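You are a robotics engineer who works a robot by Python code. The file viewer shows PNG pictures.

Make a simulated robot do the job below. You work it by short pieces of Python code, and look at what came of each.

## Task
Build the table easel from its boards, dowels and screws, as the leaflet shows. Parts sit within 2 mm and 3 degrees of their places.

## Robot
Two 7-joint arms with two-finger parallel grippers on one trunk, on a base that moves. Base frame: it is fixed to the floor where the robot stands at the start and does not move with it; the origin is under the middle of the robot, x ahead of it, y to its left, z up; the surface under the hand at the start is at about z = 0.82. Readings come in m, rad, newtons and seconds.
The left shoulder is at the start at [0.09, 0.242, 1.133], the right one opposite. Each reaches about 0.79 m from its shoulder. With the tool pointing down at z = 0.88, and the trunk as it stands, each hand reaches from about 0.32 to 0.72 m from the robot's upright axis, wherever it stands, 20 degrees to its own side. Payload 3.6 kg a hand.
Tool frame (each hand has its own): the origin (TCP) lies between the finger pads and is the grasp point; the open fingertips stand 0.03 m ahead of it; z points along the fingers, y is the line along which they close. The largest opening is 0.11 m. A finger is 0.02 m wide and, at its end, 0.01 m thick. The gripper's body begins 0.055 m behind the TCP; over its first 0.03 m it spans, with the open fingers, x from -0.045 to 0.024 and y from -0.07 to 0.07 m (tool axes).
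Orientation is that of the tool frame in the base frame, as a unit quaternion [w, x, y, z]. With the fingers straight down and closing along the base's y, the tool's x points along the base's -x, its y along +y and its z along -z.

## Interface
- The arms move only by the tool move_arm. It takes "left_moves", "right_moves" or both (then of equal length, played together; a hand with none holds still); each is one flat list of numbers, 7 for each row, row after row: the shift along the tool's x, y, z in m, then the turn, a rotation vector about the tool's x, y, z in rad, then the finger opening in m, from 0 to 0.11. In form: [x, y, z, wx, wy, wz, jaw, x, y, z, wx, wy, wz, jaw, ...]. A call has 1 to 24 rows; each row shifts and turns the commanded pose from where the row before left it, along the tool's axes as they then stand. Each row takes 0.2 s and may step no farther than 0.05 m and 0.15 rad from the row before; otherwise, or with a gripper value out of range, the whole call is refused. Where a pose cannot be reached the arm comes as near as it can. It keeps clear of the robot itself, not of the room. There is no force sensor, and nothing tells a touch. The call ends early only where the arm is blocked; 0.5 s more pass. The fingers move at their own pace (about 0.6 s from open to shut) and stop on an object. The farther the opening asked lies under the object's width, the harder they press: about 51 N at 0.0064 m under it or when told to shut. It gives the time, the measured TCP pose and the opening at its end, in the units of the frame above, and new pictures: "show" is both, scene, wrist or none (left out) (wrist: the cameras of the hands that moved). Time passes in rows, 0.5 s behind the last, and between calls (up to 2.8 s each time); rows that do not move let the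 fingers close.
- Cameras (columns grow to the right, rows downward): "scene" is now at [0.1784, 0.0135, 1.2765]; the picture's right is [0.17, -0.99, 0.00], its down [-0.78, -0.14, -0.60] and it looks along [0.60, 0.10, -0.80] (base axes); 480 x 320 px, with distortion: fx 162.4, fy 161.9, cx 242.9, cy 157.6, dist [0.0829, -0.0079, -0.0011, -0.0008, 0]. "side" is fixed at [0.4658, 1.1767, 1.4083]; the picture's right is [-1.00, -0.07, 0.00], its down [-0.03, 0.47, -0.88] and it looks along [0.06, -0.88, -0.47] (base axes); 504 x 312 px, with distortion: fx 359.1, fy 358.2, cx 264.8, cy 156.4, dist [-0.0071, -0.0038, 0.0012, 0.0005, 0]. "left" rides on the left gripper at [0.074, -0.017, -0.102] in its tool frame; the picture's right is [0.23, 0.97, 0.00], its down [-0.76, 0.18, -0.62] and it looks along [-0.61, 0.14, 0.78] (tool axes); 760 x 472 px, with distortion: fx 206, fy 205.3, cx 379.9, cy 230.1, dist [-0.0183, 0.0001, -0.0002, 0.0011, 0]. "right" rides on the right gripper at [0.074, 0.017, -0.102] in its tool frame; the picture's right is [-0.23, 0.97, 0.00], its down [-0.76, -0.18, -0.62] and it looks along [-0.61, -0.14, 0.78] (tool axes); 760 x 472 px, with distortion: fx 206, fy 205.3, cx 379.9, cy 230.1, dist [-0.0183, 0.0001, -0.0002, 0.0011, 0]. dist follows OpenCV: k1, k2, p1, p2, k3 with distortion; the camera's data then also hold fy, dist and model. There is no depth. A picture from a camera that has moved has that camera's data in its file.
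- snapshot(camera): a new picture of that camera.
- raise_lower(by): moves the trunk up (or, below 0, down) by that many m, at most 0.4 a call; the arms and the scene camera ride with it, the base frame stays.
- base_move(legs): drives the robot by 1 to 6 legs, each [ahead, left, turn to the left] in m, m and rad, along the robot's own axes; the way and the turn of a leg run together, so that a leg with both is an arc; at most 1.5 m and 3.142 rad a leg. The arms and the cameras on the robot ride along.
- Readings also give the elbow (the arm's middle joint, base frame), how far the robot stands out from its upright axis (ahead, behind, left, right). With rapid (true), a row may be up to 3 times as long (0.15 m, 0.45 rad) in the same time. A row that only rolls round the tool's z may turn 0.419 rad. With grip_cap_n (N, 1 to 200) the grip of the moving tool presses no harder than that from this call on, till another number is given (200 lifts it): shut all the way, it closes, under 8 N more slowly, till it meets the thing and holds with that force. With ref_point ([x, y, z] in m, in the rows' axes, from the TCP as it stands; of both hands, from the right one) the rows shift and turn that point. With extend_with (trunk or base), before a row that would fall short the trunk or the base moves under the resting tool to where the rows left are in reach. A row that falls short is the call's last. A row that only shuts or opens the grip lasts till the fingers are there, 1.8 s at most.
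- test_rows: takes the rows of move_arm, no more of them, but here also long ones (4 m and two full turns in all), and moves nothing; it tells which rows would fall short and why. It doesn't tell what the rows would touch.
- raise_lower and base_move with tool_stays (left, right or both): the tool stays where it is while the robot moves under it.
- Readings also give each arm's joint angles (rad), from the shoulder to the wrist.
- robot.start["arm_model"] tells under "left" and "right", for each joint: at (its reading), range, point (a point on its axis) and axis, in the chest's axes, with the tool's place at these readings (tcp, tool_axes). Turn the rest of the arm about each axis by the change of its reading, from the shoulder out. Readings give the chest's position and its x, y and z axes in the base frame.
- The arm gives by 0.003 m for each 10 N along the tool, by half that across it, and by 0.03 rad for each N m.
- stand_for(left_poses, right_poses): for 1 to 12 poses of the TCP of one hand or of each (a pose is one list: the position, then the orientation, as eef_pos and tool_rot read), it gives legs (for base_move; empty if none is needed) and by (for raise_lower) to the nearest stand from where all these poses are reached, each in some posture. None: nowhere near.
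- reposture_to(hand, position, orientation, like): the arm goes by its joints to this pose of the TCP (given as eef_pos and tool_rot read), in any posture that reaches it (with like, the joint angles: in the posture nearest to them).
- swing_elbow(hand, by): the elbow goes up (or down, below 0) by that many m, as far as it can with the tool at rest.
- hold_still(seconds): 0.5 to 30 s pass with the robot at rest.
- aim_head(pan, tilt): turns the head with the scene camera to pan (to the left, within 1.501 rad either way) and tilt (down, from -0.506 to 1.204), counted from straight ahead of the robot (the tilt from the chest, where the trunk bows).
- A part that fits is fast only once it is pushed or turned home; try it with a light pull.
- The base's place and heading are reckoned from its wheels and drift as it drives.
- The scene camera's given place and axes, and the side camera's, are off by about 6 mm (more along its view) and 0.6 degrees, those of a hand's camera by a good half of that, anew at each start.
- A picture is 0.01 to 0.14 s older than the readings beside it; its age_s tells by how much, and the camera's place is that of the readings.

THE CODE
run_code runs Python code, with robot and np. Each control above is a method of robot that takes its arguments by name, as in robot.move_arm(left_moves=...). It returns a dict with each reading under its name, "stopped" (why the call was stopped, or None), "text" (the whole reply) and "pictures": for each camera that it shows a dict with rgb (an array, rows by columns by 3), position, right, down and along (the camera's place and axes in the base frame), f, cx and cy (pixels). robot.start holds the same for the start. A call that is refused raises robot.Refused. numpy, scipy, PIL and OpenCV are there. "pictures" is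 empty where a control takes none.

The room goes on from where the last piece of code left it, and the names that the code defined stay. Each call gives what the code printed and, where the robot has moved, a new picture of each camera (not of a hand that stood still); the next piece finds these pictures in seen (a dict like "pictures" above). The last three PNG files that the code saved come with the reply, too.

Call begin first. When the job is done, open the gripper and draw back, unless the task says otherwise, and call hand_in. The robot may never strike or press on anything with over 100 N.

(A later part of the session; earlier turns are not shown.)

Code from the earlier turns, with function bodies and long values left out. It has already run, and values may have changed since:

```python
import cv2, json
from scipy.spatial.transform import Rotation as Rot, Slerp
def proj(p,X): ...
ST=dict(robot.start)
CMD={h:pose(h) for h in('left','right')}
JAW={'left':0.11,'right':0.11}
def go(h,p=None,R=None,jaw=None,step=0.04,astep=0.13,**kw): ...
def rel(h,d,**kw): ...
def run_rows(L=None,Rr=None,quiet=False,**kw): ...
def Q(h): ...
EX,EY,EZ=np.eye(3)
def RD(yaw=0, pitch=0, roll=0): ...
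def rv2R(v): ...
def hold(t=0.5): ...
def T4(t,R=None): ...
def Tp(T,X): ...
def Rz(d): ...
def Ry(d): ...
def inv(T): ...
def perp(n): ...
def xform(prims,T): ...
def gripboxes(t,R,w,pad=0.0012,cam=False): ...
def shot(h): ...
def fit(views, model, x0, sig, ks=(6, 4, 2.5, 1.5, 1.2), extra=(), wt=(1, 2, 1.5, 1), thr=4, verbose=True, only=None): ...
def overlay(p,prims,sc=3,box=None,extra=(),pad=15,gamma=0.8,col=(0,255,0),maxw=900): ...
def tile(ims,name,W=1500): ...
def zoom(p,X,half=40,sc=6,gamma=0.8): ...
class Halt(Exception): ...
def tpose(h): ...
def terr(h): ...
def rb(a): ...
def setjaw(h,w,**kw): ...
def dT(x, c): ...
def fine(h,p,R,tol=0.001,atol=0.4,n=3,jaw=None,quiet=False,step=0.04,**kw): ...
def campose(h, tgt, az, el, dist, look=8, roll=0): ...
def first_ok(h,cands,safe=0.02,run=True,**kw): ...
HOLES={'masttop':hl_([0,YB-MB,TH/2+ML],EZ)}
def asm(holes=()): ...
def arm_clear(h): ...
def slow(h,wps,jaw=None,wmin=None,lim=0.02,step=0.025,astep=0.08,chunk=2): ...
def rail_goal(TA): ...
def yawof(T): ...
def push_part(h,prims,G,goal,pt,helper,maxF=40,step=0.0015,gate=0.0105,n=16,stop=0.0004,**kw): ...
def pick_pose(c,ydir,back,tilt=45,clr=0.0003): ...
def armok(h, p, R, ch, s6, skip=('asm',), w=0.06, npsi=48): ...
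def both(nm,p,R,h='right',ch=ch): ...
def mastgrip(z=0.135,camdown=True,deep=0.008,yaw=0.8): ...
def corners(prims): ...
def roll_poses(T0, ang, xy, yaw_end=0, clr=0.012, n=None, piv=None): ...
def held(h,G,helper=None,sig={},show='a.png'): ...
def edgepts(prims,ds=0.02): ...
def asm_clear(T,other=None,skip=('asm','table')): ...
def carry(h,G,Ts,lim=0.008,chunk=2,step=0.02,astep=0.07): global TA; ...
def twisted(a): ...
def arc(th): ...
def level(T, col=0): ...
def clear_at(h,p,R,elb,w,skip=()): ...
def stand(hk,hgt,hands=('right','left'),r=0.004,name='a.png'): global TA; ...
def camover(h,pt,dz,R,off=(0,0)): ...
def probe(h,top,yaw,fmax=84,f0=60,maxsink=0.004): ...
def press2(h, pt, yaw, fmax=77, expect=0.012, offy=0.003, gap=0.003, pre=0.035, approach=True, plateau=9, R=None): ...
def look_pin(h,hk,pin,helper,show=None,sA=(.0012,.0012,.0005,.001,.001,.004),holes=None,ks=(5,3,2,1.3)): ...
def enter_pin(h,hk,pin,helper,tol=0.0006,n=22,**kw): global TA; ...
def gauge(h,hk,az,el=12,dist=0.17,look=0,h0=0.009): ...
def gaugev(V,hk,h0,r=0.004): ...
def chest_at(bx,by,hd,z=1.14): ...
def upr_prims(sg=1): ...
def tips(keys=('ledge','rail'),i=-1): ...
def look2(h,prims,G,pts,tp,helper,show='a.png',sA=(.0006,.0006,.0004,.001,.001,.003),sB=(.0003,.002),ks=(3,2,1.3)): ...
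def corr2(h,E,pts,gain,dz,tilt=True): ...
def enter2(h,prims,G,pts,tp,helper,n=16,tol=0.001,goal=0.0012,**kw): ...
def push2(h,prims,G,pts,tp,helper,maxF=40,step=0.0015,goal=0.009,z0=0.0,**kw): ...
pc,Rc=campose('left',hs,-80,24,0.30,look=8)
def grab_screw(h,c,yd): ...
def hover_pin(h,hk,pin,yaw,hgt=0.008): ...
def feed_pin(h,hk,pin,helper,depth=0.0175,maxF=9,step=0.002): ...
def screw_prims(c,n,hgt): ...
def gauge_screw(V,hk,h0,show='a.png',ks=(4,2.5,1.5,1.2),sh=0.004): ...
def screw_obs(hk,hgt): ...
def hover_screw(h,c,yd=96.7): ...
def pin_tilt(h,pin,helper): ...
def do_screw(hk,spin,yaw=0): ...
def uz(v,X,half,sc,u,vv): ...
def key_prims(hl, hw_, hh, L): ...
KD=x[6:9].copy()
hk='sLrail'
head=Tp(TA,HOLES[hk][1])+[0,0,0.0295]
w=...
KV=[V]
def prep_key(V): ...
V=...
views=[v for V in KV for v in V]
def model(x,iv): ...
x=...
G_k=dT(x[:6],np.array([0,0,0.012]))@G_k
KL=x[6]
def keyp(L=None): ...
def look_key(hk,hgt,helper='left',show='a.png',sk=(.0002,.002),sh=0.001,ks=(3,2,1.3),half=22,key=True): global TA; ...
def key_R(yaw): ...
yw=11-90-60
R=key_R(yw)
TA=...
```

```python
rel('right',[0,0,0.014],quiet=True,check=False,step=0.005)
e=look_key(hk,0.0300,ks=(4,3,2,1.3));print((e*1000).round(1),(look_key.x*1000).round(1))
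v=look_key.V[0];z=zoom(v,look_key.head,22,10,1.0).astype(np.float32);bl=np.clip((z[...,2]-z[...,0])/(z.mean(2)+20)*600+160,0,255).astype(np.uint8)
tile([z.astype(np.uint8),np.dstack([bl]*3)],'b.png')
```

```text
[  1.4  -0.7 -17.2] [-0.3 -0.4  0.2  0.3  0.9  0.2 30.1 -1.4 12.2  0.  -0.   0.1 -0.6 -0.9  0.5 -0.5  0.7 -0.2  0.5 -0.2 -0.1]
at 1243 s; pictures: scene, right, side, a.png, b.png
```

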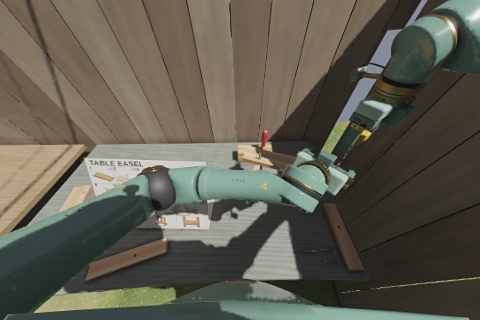

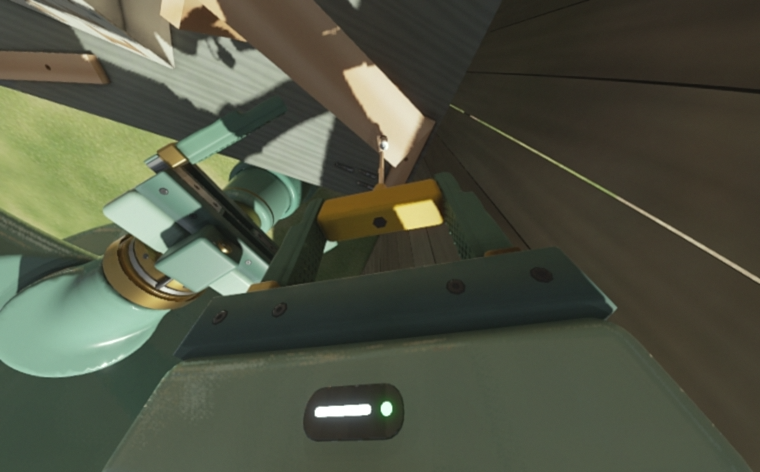

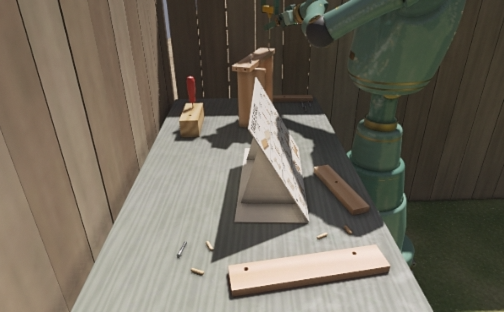

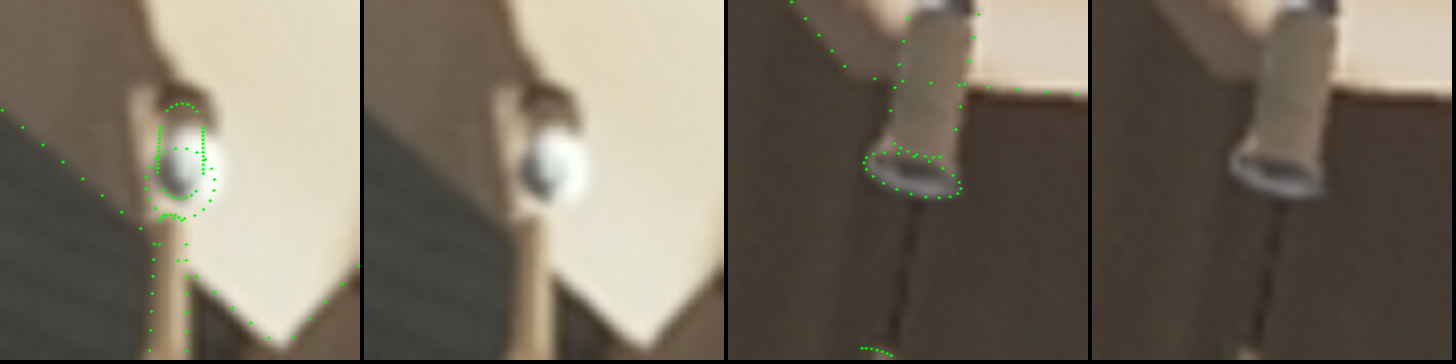

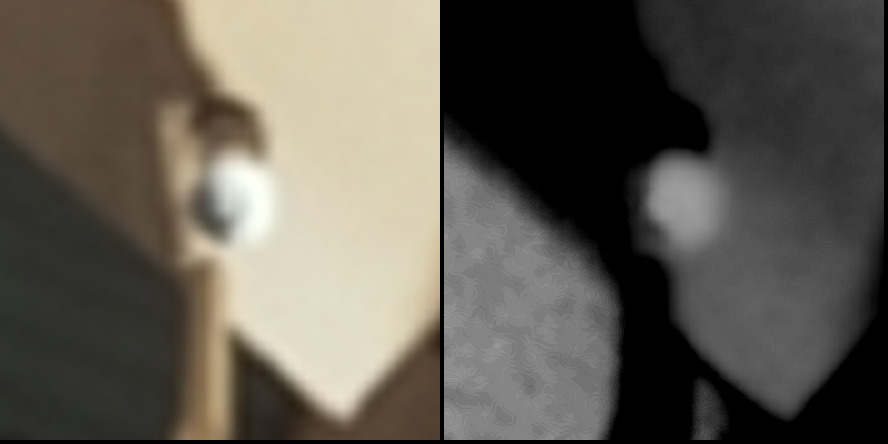

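```python
def head_by_colour(v,hd,K,srch=0.004,res=0.00025,half=0.013):
    n=int(2*half/res)+1;g=np.linspace(-half,half,n);X=np.stack(np.broadcast_arrays(hd[0]+g[:,None],hd[1]+g[None],hd[2]),-1).reshape(-1,3)
    uv=proj(v,X).reshape(n,n,2).astype(np.float32);a=cv2.remap(np.asarray(v['rgb']).astype(np.float32),uv[...,0],uv[...,1],cv2.INTER_CUBIC);bl=(a[...,2]-a[...,0])/(a.mean(2)+20)
    ok=np.ones((n,n),bool)
    if K is not None:
        u0,u1=proj(v,Tp(K,[0,0,-KL])),proj(v,Tp(K,[0,0,-KL+0.05]));d=(u1-u0)/np.linalg.norm(u1-u0);s=np.clip((uv-u0)@d,0,None);ok=np.linalg.norm(uv-u0-s[...,None]*d,axis=2)>0.0021*206/np.linalg.norm(hd-v['position'])+0.8
    m=int(0.0078/res);rr=np.hypot(*np.mgrid[-m:m+1,-m:m+1])*res;F=lambda im,k:cv2.filter2D(im.astype(np.float32),-1,k.astype(np.float32))
    din,dout=(rr<0.0047),(rr>0.0052)&(rr<0.0075);sc=F(bl*ok,din)/F(ok,din)-F(bl*ok,dout)/F(ok,dout);sc[np.hypot(g[:,None],g[None])>srch]=-9
    i,j=np.unravel_index(sc.argmax(),sc.shape);im=np.dstack([np.clip(bl*600+190,0,255)*np.where(ok,1,0.5)]*3).astype(np.uint8);im=cv2.resize(im,None,fx=3,fy=3);cv2.circle(im,(j*3+1,i*3+1),int(0.0049/res*3),(0,255,0))
    head_by_colour.im=im[::-1,::-1].copy();head_by_colour.sc=sc[i,j];return hd+[g[i],g[j],0]
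def look_tip(hk,hgt,**kw):
    e=look_key(hk,hgt,**kw);hd=head_by_colour(look_key.V[0],look_key.head,look_key.K);look_tip.head=hd;return hd-Tp(look_key.K,[0,0,-KL])
ims=[]
for i in range(5):
    e=look_tip(hk,0.030,sh=0.0004);print((e*1000).round(1),((look_tip.head-Tp(look_key.TA,HOLES[hk][1]))*1000).round(1),round(head_by_colour.sc,3));ims.append(head_by_colour.im)
    if i<4: rel('right',[e[0]*0.8,e[1]*0.8,min(0,e[2]+0.003)*(0.7 if i==0 else 1)],quiet=True,check=False)
tile(ims,'b.png')
```

```text
[  4.6  -1.  -17.1] [ 2.8 -0.2 30.1] 0.144
[-1.1  0.  -7.5] [ 2.4 -0.  30.3] 0.116
[-0.1  0.2 -2.3] [ 2.6  0.1 30.7] 0.125
[ 0.5 -0.9 -1.9] [ 2.7 -0.4 30.2] 0.135
[-0.3  0.2 -0.6] [ 2.6  0.3 30.7] 0.102
at 1245 s; pictures: scene, right, side, a.png, b.png
```

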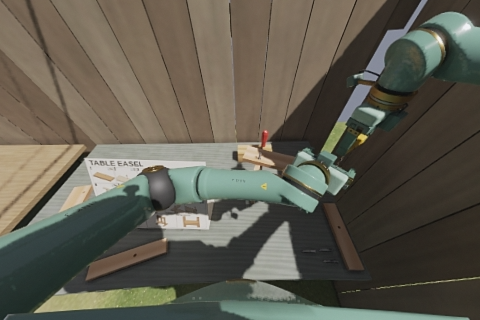

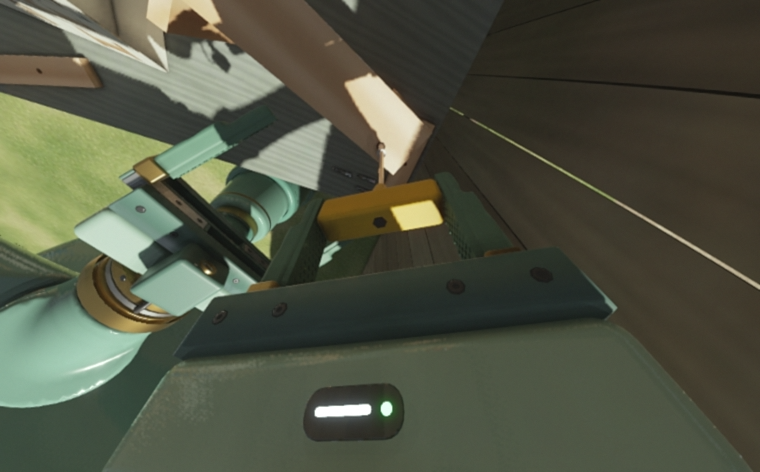

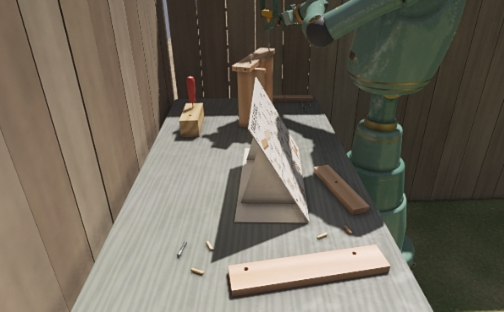

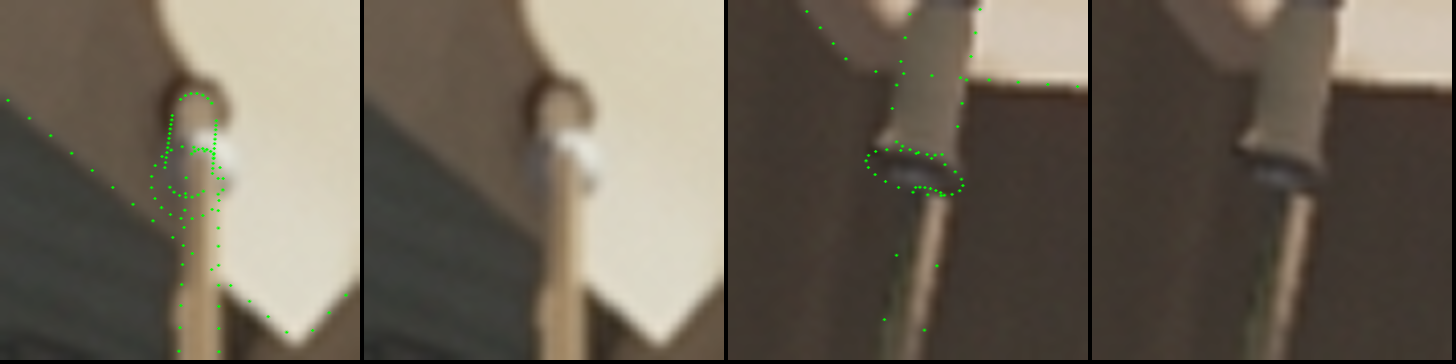

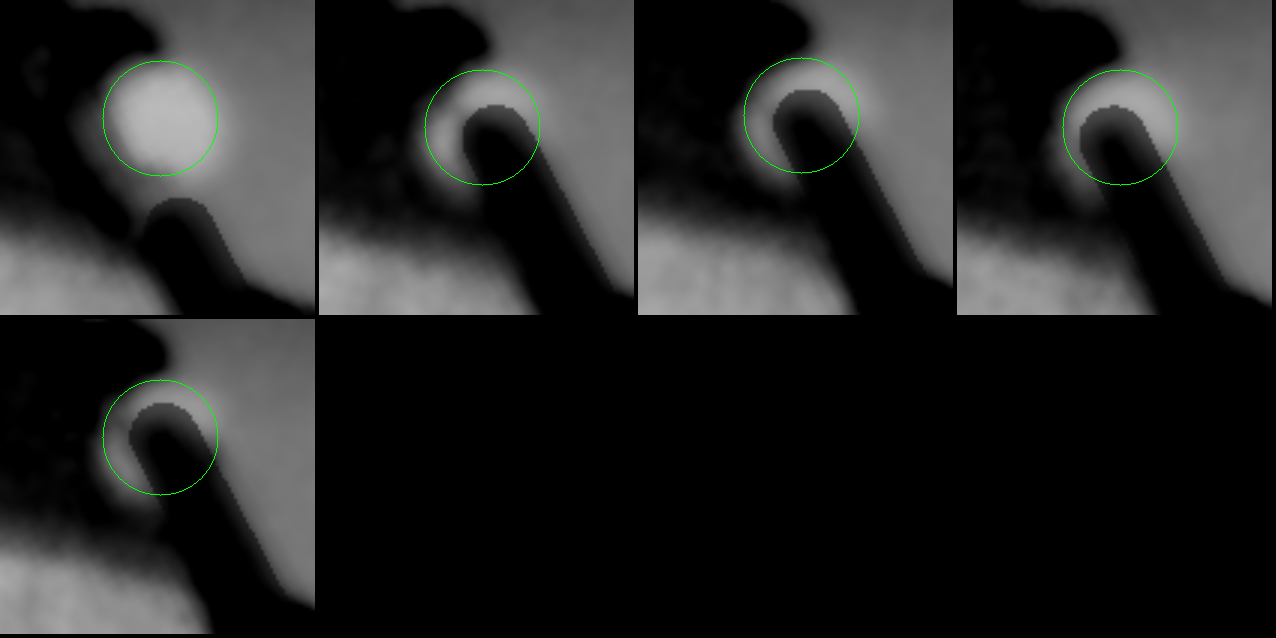

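```python
xt=CMD['right'][1][:,0];rel('right',-xt*0.0012,quiet=True,check=False);ims=[]
def pic2(hd,half=18,sc=8):
    V=look_key.V;return np.vstack([zoom(v,hd,half,sc,0.7) for v in V])
for i in range(5):
    e=look_key(hk,0.0303,sh=0.0004,show=None);print((e*1000).round(1),'lag',(look_key.lag*1000).round(1),look_key.x[6].round(4));ims.append(pic2(look_key.head))
    if i<4: rel('right',[0,0,-0.0012],quiet=True,check=False)
tile(ims,'a.png')
```

```text
[-2.7  1.4 -0.9] lag [0.  1.8 0.6] 0.0308
[-2.7  2.4  0.5] lag [0.4 0.1 0.1] 0.0307
[-2.4  2.   2.2] lag [-0.4  0.8 -0.1] 0.0307
[-2.5  1.8  2.3] lag [0.  0.9 0.8] 0.0309
[-2.1  1.4  4.3] lag [1.  1.1 0. ] 0.0308
at 1248 s; pictures: scene, right, side, a.png
```

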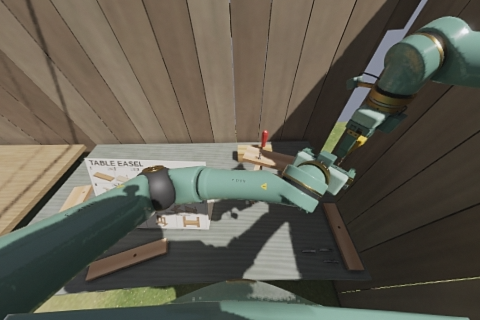

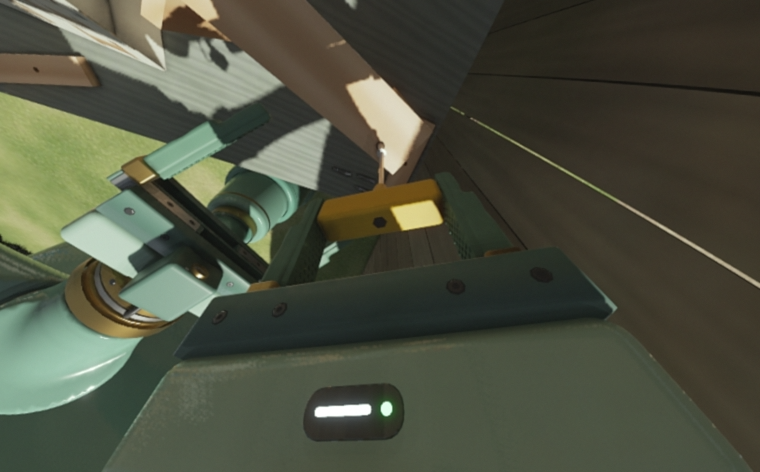

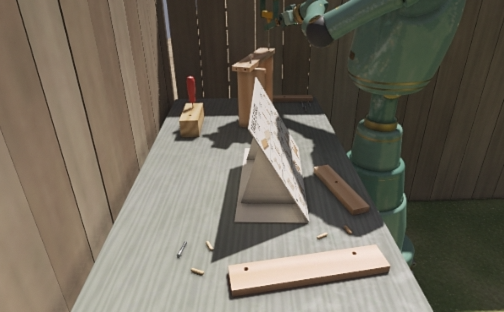

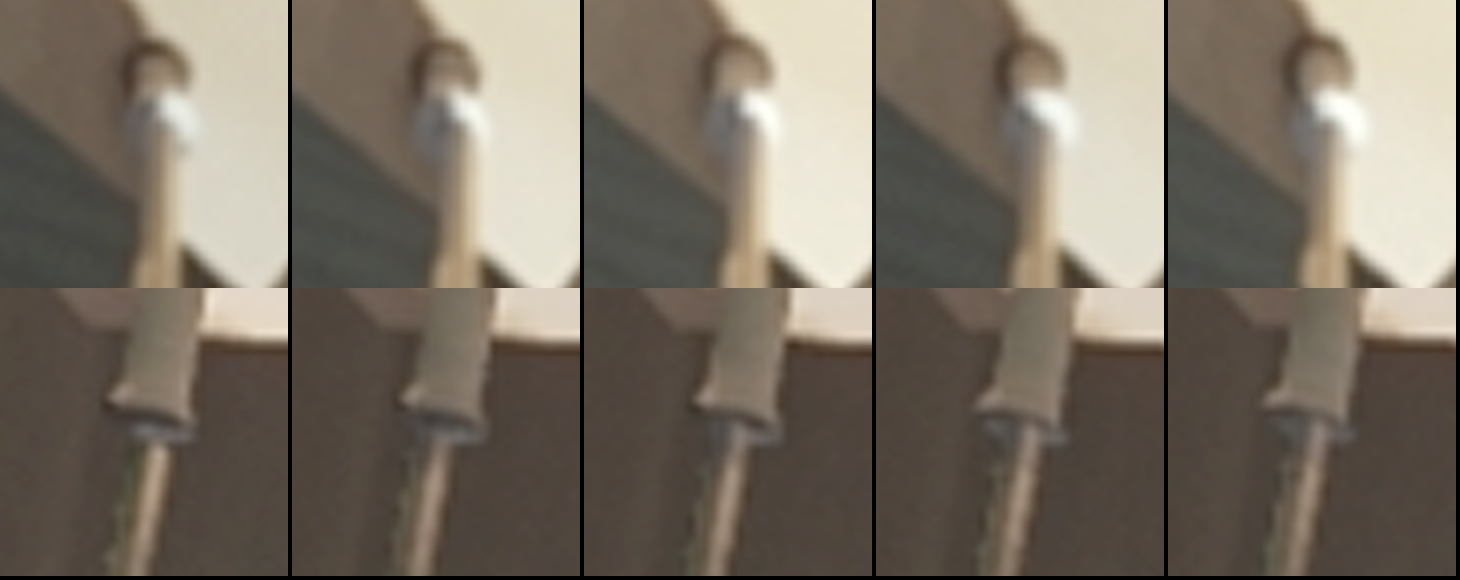

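```python
def key_state(hk,hgt,show=None,**kw):
    e=look_key(hk,hgt,show=show,**kw);hw=Tp(look_key.TA,HOLES[hk][1]);tip=Tp(look_key.K,[0,0,-KL])
    return dict(hw=hw,tip=tip,tiph=tip[2]-hw[2],off=(tip-hw)[:2],hgt=look_key.x[6],lag=look_key.lag,yaw=np.degrees(np.arctan2(look_key.TA[1,1],look_key.TA[0,1])))
def pst(s): print('  tip h %.1f head %.1f off'%(s['tiph']*1000,s['hgt']*1000),(s['off']*1000).round(1),'lag',(s['lag']*1000).round(1),'frame',(s['hw'][:2]*1000).round(1),round(s['yaw'],2),'w',ST['right_width'])
ims=[]
for i in range(3):
    rel('right',[0,0,-0.0012],quiet=True,check=False);s=key_state(hk,0.0305,sh=0.001);pst(s)
    if s['lag'][2]>0.002:break
ims.append(pic2(look_key.head))
rel('right',np.r_[-s['off']*0.8,0],quiet=True,check=False,step=0.001);s=key_state(hk,0.0305,sh=0.001);pst(s);ims.append(pic2(look_key.head))
def turn(deg,dz,c,step=15):
    n=max(1,int(np.ceil(abs(deg)/step)));p0,R0=CMD['right'];wps=[]
    for t in np.arange(1,n+1)/n:
        Rz_=Rz(-deg*t);wps.append((np.r_[c[:2],0]+Rz_@(p0-np.r_[c[:2],0])+[0,0,dz*t],Rz_@R0))
    rows=[];p,R=p0,R0
    for p1,R1 in wps:
        rv=Rot.from_matrix(R.T@R1).as_rotvec();rows.append(list(R.T@(p1-p))+list(rv)+[JAW['right']]);p,R=p1,R1
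    return run_rows(Rr=rows,quiet=True)
axis_c=s['hw']-s['lag']
for i in range(2):
    r=turn(45,-0.0004,axis_c,step=8);s=key_state(hk,0.030,sh=0.001);pst(s);ims.append(pic2(look_key.head));print(terr('right')[1])
tile(ims,'a.png')
```

```text
tip h 28.4 head 30.9 off [ 1.8 -0.9] lag [1.  1.  2.1] frame [ 564.9 -412.7] -12.0 w 0.0751
  tip h 26.4 head 30.9 off [ 1.3 -1.1] lag [1.5 0.4 1.2] frame [ 565.  -412.2] -12.04 w 0.0751
  tip h 25.5 head 29.5 off [-0.2 -0.6] lag [0.4 1.2 1.4] frame [ 565.  -411.9] -12.12 w 0.0751
[-0.12 -0.54  0.32]
  tip h 25.8 head 29.3 off [-0.5 -0.1] lag [ 1.1 -0.5  1.6] frame [ 565.5 -412.9] -12.05 w 0.0751
[ 0.17 -0.49  0.23]
at 1252 s; pictures: scene, right, side, a.png
```

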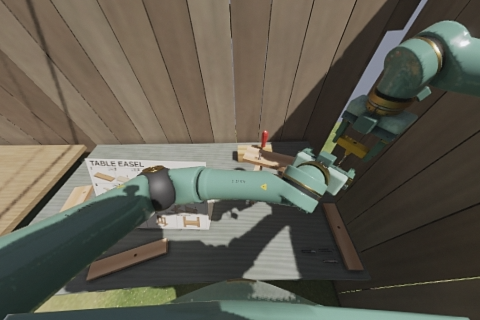

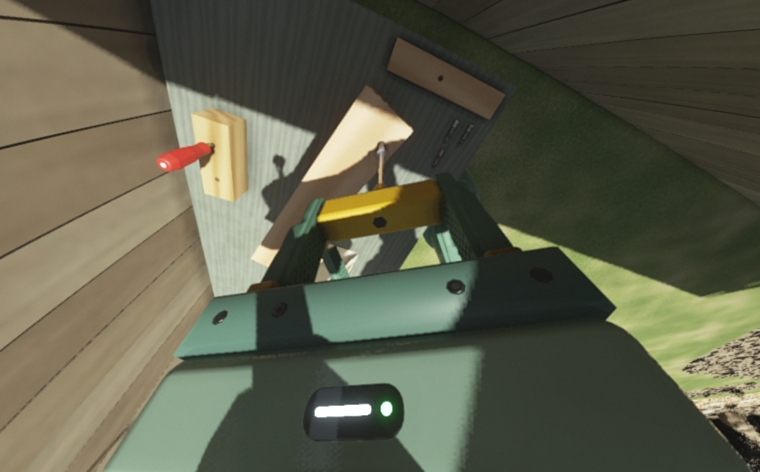

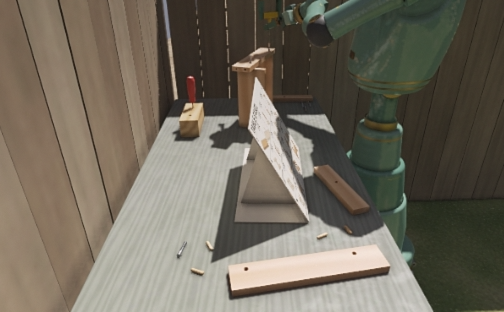

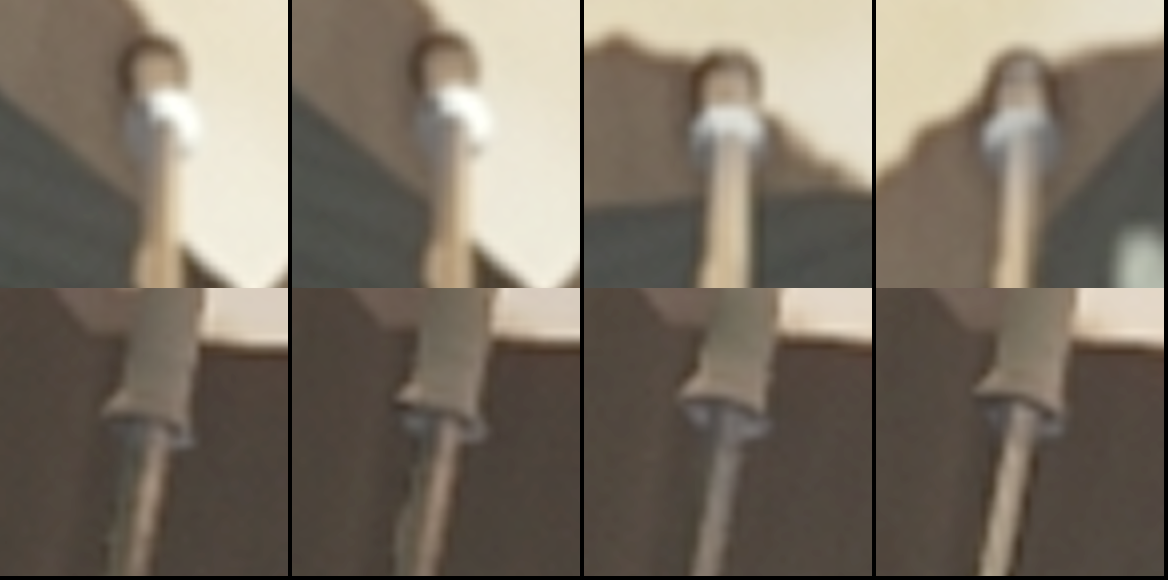

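```python
ims=[]
r=turn(90,-0.001,axis_c,step=10);s=key_state(hk,0.0285,sh=0.001);pst(s);ims.append(pic2(look_key.head));print(terr('right')[1],Q('right'))
def free_key(Kp,show='b.png',helper='left'):
    V=[shot('right')]+([shot(helper)] if helper else []);prep_key(V);tip=Tp(Kp,[0,0,-KL])
    def model(x,iv):
        pr=xform(keyp(),dT(x[:6],tip)@Kp);return xform(pr,T4(x[6:9])) if iv else pr
    x=fit(V,model,np.zeros(9),[.0005]*3+[.03,.03,.05]+[.0007]*3,ks=(6,4,2.5,1.5),verbose=False,wt=(1,2,1,1));K2=dT(x[:6],tip)@Kp
    print('  key tilt',np.degrees(np.cross(EZ,K2[:3,2])[:2]).round(2),'top in tool',(Tp(inv(T4(*V[0]['T'])),K2[:3,3])*1000).round(1),'turned',round(np.degrees(x[5]),1))
    if show: tile([overlay(p,model(x,i),sc=5,maxw=700) for i,p in enumerate(V)],show)
    return K2
K0=look_key.K.copy();rel('right',[0,0,max(0,s['lag'][2])],quiet=True,check=False)
setjaw('right',0.081);hold(1.0);K1=free_key(K0);print(ST['right_width']);tile(ims,'a.png')
```

```text
tip h 24.7 head 28.4 off [0.2 0.2] lag [-0.2  0.6  1.5] frame [ 563.8 -411.7] -11.96 w 0.0751
[-0.09 -0.51  0.21] [ 1.562  1.007 -1.414  1.88  -2.292  2.11   2.676]
  key tilt [ 0.42 -2.99] top in tool [4.8 1.7 3. ] turned 6.3
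0.0813
at 1257 s; pictures: scene, right, side, b.png, a.png
```

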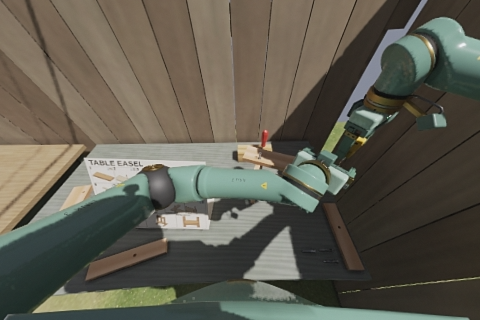

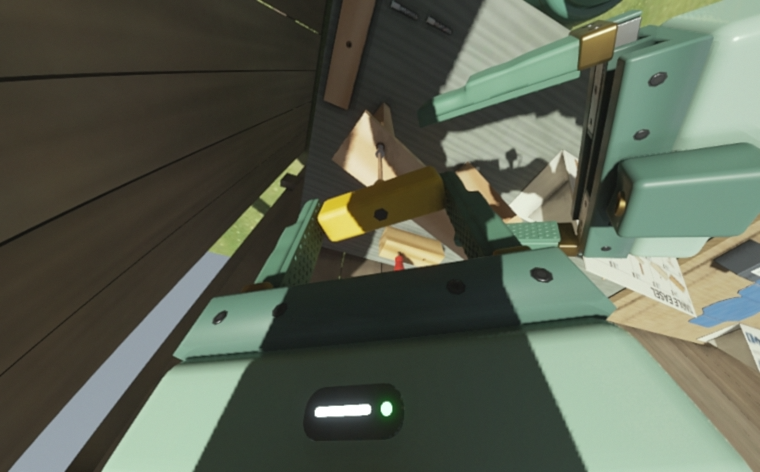

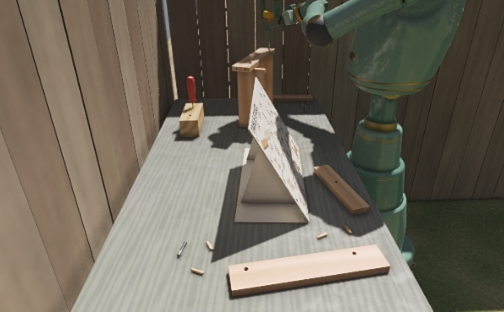

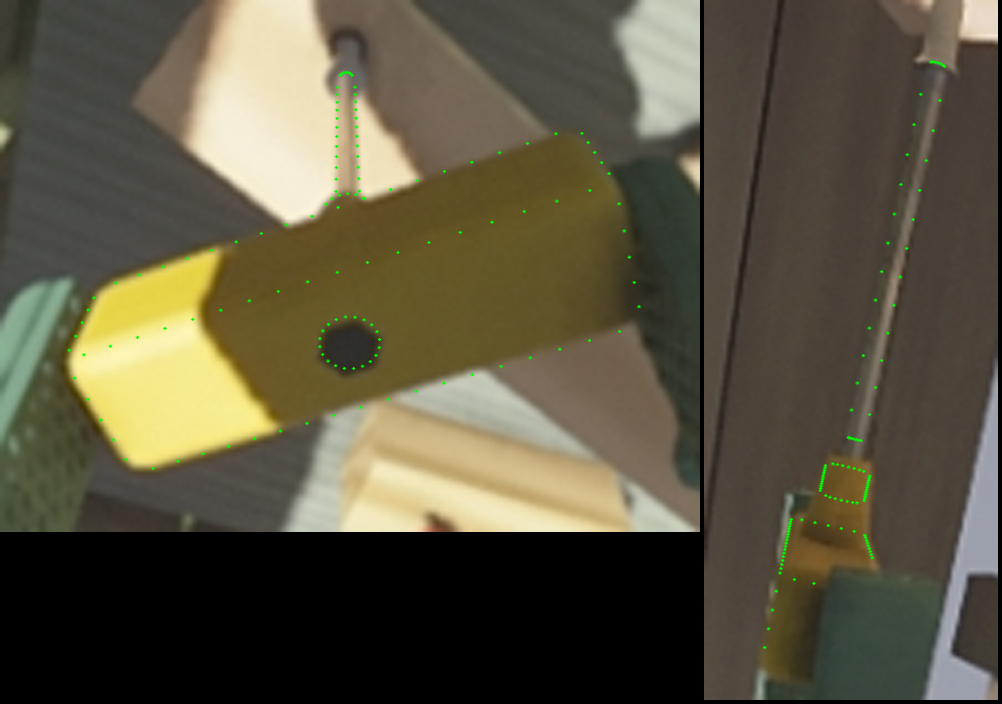

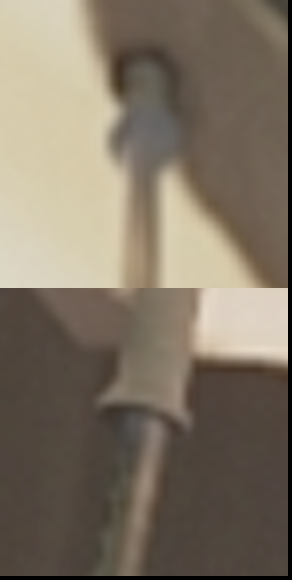

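```python
setjaw('right',0.0);print(ST['right_width']);K2=free_key(dT(np.r_[0,0,0,0,0,-0.1],K1[:3,3])@K1);G_k=inv(T4(*tpose('right')))@K2;print(G_k,Tp(G_k,[0,0,-KL]))
```

```text
0.0764
  key tilt [ 0.86 -2.68] top in tool [4.9 0.1 3.1] turned 5.4
[[ 0.1114  0.9921  0.0576  0.0049]
 [ 0.9937 -0.1117  0.0019  0.0001]
 [ 0.0083  0.0571 -0.9983  0.0031]
 [ 0.      0.      0.      1.    ]] [-0.0025 -0.0002  0.1311]
at 1258 s; pictures: scene, right, side, b.png
```

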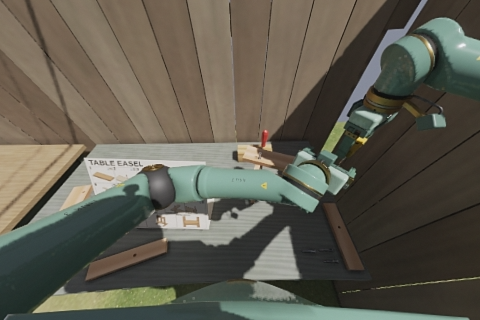

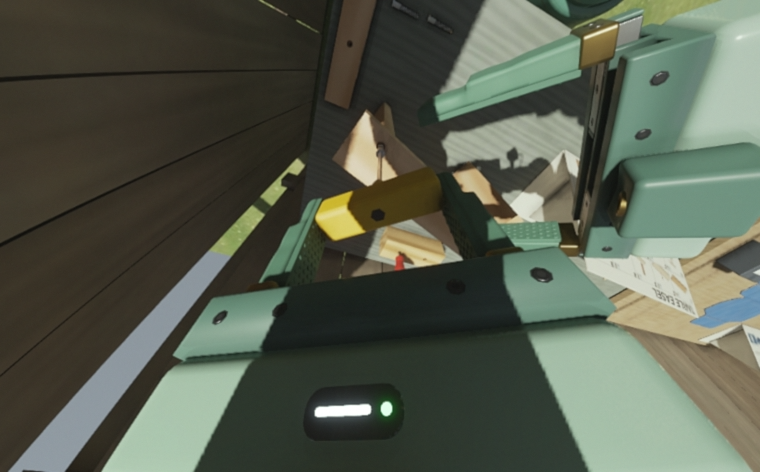

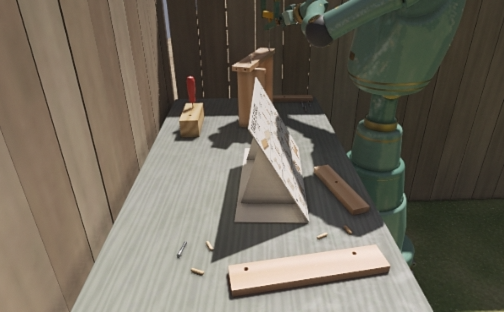

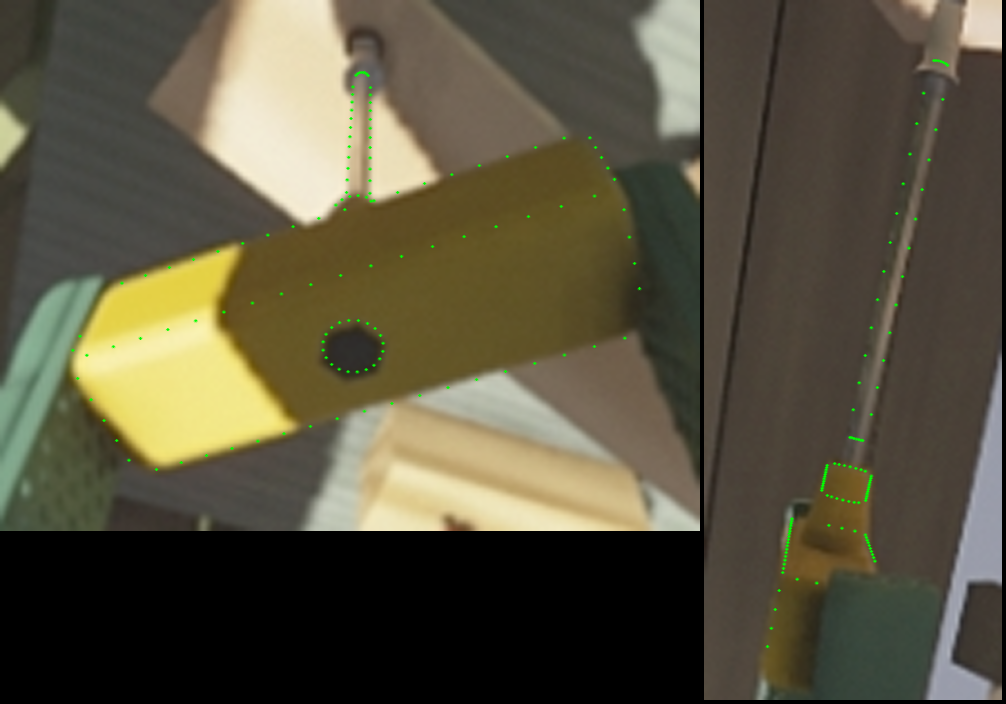

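```python
import inspect
print(Q('right'),CMD['right'][0],JAW)
s=key_state('sLrail',0.0284,show='a.png');pst(s)
print(look_key.x.round(4))
print(G_k.round(4))
from PIL import Image
Image.fromarray(look_key.V[0]['rgb']).save('b.png');Image.fromarray(look_key.V[1]['rgb']).save('c.png')
```

```text
[ 1.566  0.998 -1.417  1.873 -2.293  2.121  2.676] [ 0.5627 -0.4123  1.2388] {'left': 0.1, 'right': 0.0}
  tip h 25.0 head 28.6 off [1.  0.1] lag [ 0.6  1.8 -0.3] frame [ 564.3 -411.8] -11.97 w 0.0764
[-0.0001 -0.0004  0.0001  0.0001 -0.0002  0.0017  0.0286  0.0068 -0.0099  0.      0.      0.0001 -0.0005  0.0003 -0.0005 -0.0004 -0.0003 -0.0008  0.0015
 -0.0006 -0.0004]
[[ 0.1114  0.9921  0.0576  0.0049]
 [ 0.9937 -0.1117  0.0019  0.0001]
 [ 0.0083  0.0571 -0.9983  0.0031]
 [ 0.      0.      0.      1.    ]]
at 1258 s; pictures: a.png, b.png, c.png
```

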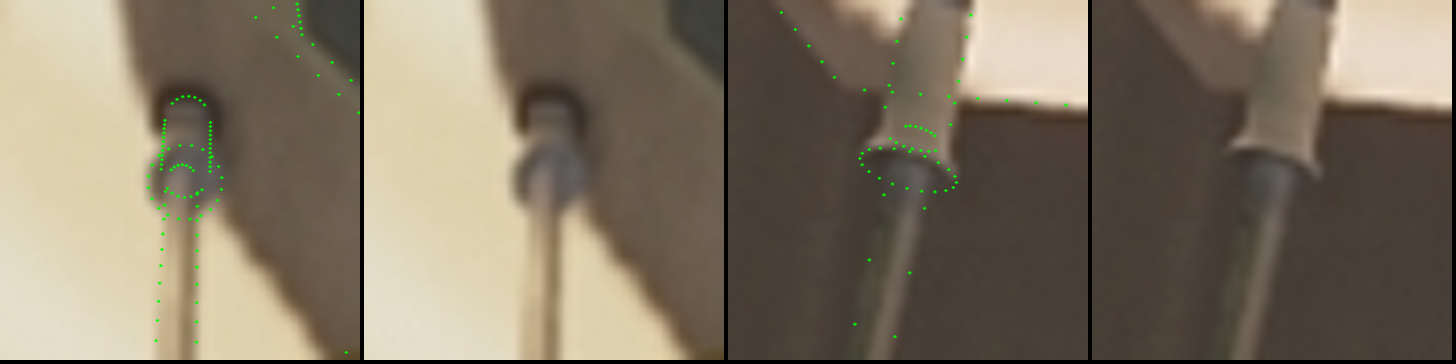

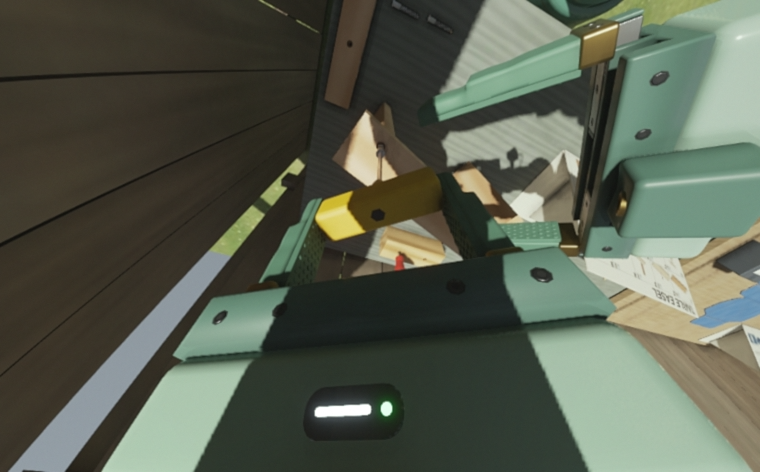

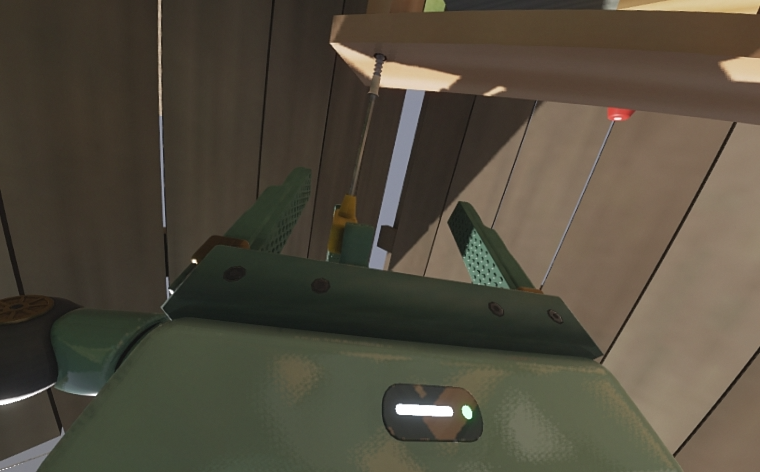

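```python
def tipw(): return Tp(T4(*tpose('right'))@G_k,[0,0,-KL])
def tipc(): return Tp(T4(*CMD['right'])@G_k,[0,0,-KL])
def key_to(tip,yaw):
    R=key_R(yaw);return np.array(tip)-R@Tp(G_k,[0,0,-KL]),R
def kmove(tip,yaw,step=0.02):
    r=go('right',*key_to(tip,yaw),quiet=True,check=False,step=step)
    if r['bad']: raise Halt('blocked')
def unwind(deg,lift=0.0):
    n=int(np.ceil(abs(np.radians(deg))/0.41));rows=[]
    if lift: rows+=[list(CMD['right'][1].T@np.array([0,0,lift/2]))+[0,0,0,JAW['right']]]*2+[[0,0,0,0,0,0,JAW['right']]]
    rows+=[[0,0,0,0,0,-np.radians(deg)/n,JAW['right']]]*n
    r=run_rows(Rr=rows,quiet=True)
    if r['bad']: raise Halt('blocked')
print(yawof(CMD['right'][1]),tipw(),tipc())
tip_in=tipw();hw0=s['hw'].copy()
unwind(300,0.010)
print(Q('right'),yawof(CMD['right'][1]),tipw(),tipc())
KY=yawof(CMD['right'][1])
```

```text
-139.00319323025658 [ 0.5655 -0.4118  1.1075] [ 0.5648 -0.4128  1.1077]
[ 2.025  0.974 -1.983  1.871 -1.916  1.766 -2.416] 161.00256768490448 [ 0.5657 -0.4147  1.1178] [ 0.5652 -0.4152  1.1178]
at 1262 s; pictures: scene, right, side
```

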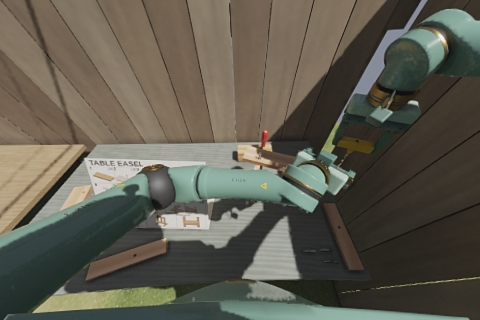

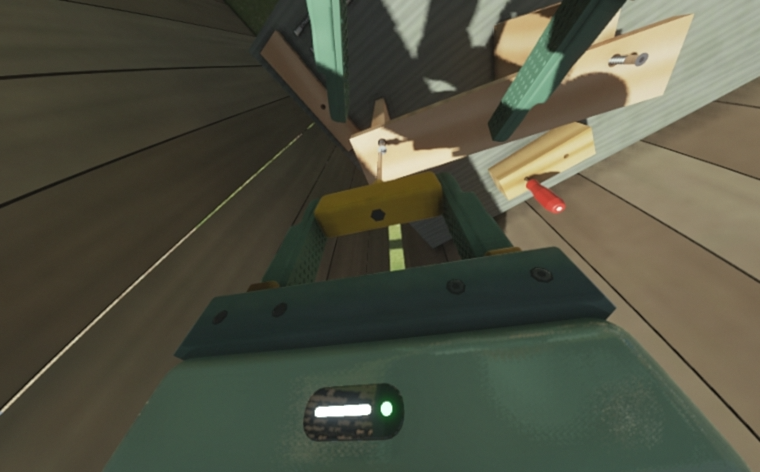

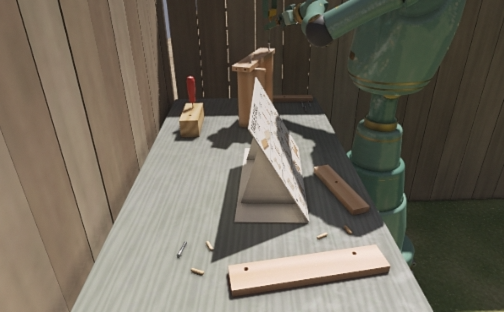

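```python
def kyaw():
    y=yawof(CMD['right'][1])-180
    return y if y>-345 else y+360
print(kyaw());Y0=-19
tg=np.r_[hw0[:2],hw0[2]+0.0286+0.002];kmove(tg,Y0);print(tipw()-tg)
s=key_state('sLrail',0.0286,show='a.png',sk=(.0004,.01));pst(s);print(look_key.x.round(4));print(look_key.G.round(4),Tp(look_key.G,[0,0,-KL]))
```

```text
-18.997432315095523
[ 0.0015 -0.0001 -0.0003]
  tip h 30.0 head 28.4 off [ 1.  -0.3] lag [ 0.9 -0.  -0.3] frame [ 564.3 -411.6] -12.2 w 0.0752
[-0.0002 -0.0001  0.0008  0.0006  0.001  -0.0024  0.0284  0.003  -0.0329 -0.0006 -0.0003 -0.0004 -0.0019  0.0098  0.0069 -0.0011 -0.0003 -0.0011  0.0006
 -0.0002  0.0001]
[[ 0.1046  0.9934  0.0479  0.0042]
 [ 0.9945 -0.1048  0.0003 -0.0002]
 [ 0.0053  0.0476 -0.9989  0.0027]
 [ 0.      0.      0.      1.    ]] [-0.0019 -0.0003  0.1307]
at 1262 s; pictures: scene, right, side, a.png
```

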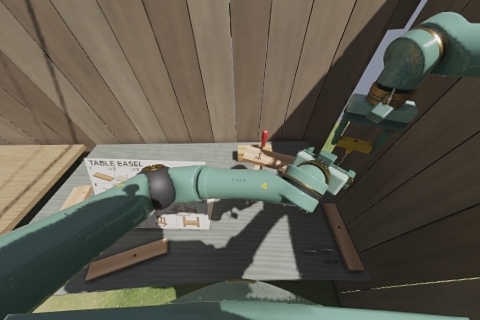

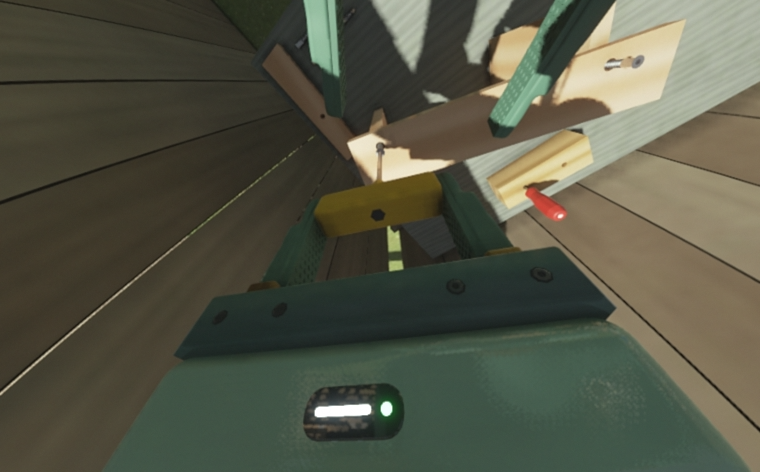

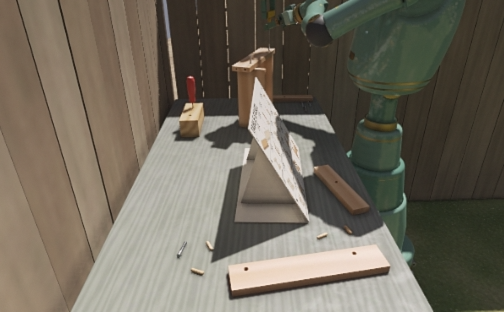

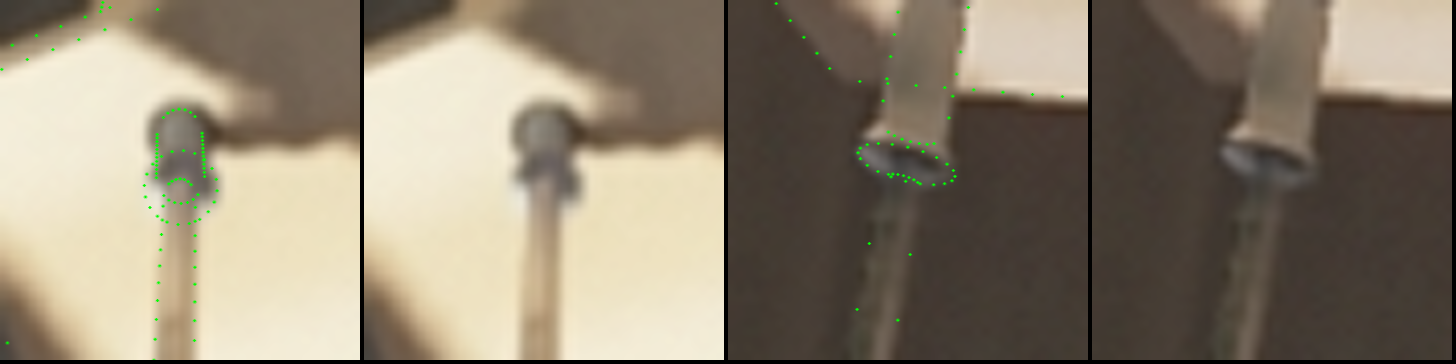

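```python
Tt=T4(*tpose('right'));K0=Tt@G_k
tip=Tp(K0,[0,0,-KL])
V=[shot('right'),shot('left')];prep_key(V);Tt=T4(*V[0]['T'])
Gs=T4(G_k[:3,3],np.array([[0,1,0],[1,0,0],[0,0,-1.]])@Ry(0).T) 
Gs[:3,:3]=rv2R(np.cross([0,0,-1],G_k[:3,2]))@np.array([[0,1,0],[1,0,0],[0,0,-1.]])
def model(x,iv):
    pr=xform(keyp(),Tt@dT(x[:6],np.array([0,0,0.012]))@Gs);return xform(pr,T4(x[6:9])) if iv else pr
x=fit(V,model,np.zeros(9),[.002,.0005,.001,.02,.02,.03]+[.0007]*3,ks=(5,3,2,1.3),wt=(1,2,1,1))
G1=dT(x[:6],np.array([0,0,0.012]))@Gs;print(x.round(4),fit.sd.round(4));print(G1.round(4),Tp(G1,[0,0,-KL]))
tile([overlay(p,model(x,i),sc=5,maxw=700) for i,p in enumerate(V)],'b.png')
```

```text
fit: pts [(103, 120), (95, 121)] med px 0.23
[-0.0007 -0.0001  0.0005 -0.0088  0.0397 -0.0145 -0.0015  0.0001 -0.001 ] [0.0002 0.0001 0.0003 0.0014 0.0024 0.004  0.0004 0.0003 0.0004]
[[ 0.0144  0.9997  0.0179  0.0039]
 [ 0.9999 -0.0142 -0.0075 -0.0002]
 [-0.0072  0.018  -0.9998  0.0034]
 [ 0.      0.      0.      1.    ]] [0.0016 0.0007 0.1316]
at 1262 s; pictures: b.png
```

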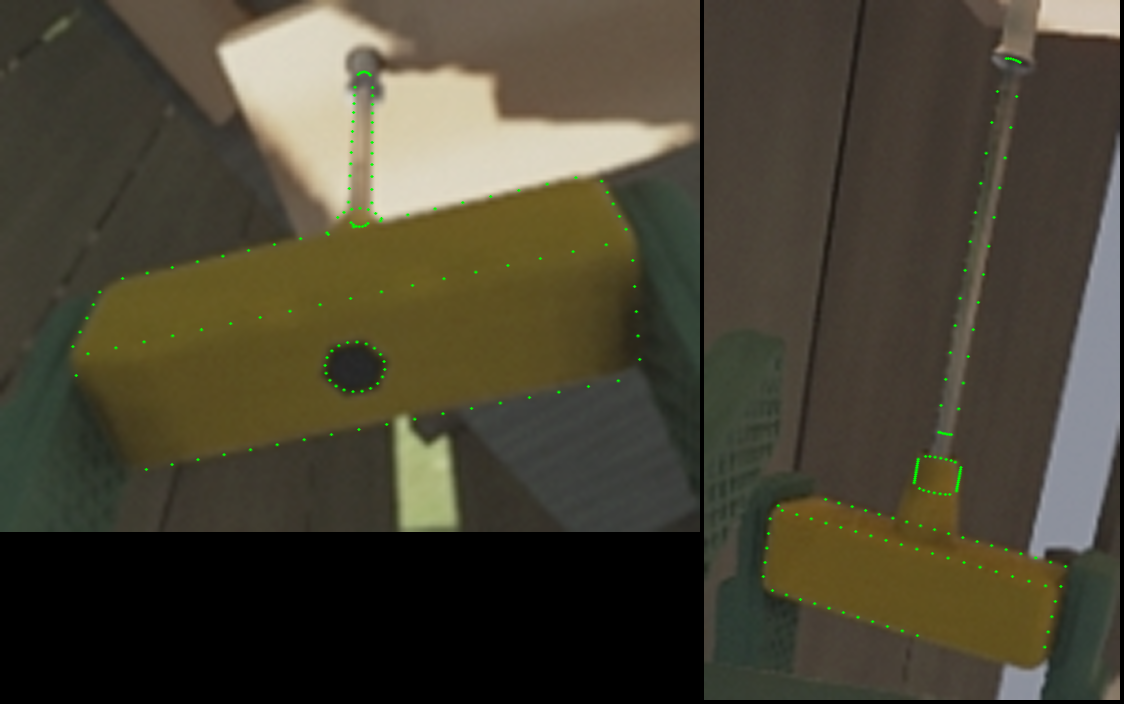

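```python
def cal_key(G0,tip,yaws=(-19,-109,-199,-289),show='b.png'):
    Vs=[]
    for y in yaws:
        d=y-kyaw()
        if abs(d)>1: unwind(d)
        kmove(tip,y)
        V=[shot('right'),shot('left')];prep_key(V)
        for v in V: v['Tt']=T4(*V[0]['T'])
        Vs+=V
    def model(x,iv):
        pr=xform(keyp(),Vs[iv]['Tt']@dT(x[:6],np.array([0,0,0.012]))@G0);return xform(pr,T4(x[6:9])) if iv%2 else pr
    x=fit(Vs,model,np.zeros(9),[.002,.0005,.001,.02,.02,.03]+[.001]*3,ks=(5,3,2,1.3),wt=(1,2,1,1))
    G1=dT(x[:6],np.array([0,0,0.012]))@G0;print(x.round(4),fit.sd.round(4));print(G1.round(4),Tp(G1,[0,0,-KL]))
    cal_key.Vs=Vs
    if show: tile([overlay(p,model(x,i),sc=4,maxw=400) for i,p in enumerate(Vs) if i%2],show)
    return G1
rel('right',[0,0,0.012],quiet=True,check=False)
G_k=G1.copy()
G2=cal_key(G1,tg+[0,0,0.012],yaws=(-19,-109,-199,-289))
```

```text
fit: pts [(95, 120), (82, 109), (98, 120), (70, 107), (100, 120), (74, 104), (86, 120), (58, 100)] med px 0.33
[ 0.0003  0.0001 -0.0007  0.0005 -0.007  -0.0119  0.0012 -0.0014 -0.0009] [0.0001 0.     0.0001 0.0008 0.0014 0.0022 0.0003 0.0002 0.0002]
[[ 0.0263  0.9993  0.0247  0.0043]
 [ 0.9996 -0.0261 -0.0072 -0.0002]
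 [-0.0065  0.0249 -0.9997  0.0028]
 [ 0.      0.      0.      1.    ]] [0.0011 0.0007 0.131 ]
at 1269 s; pictures: scene, right, side, b.png
```

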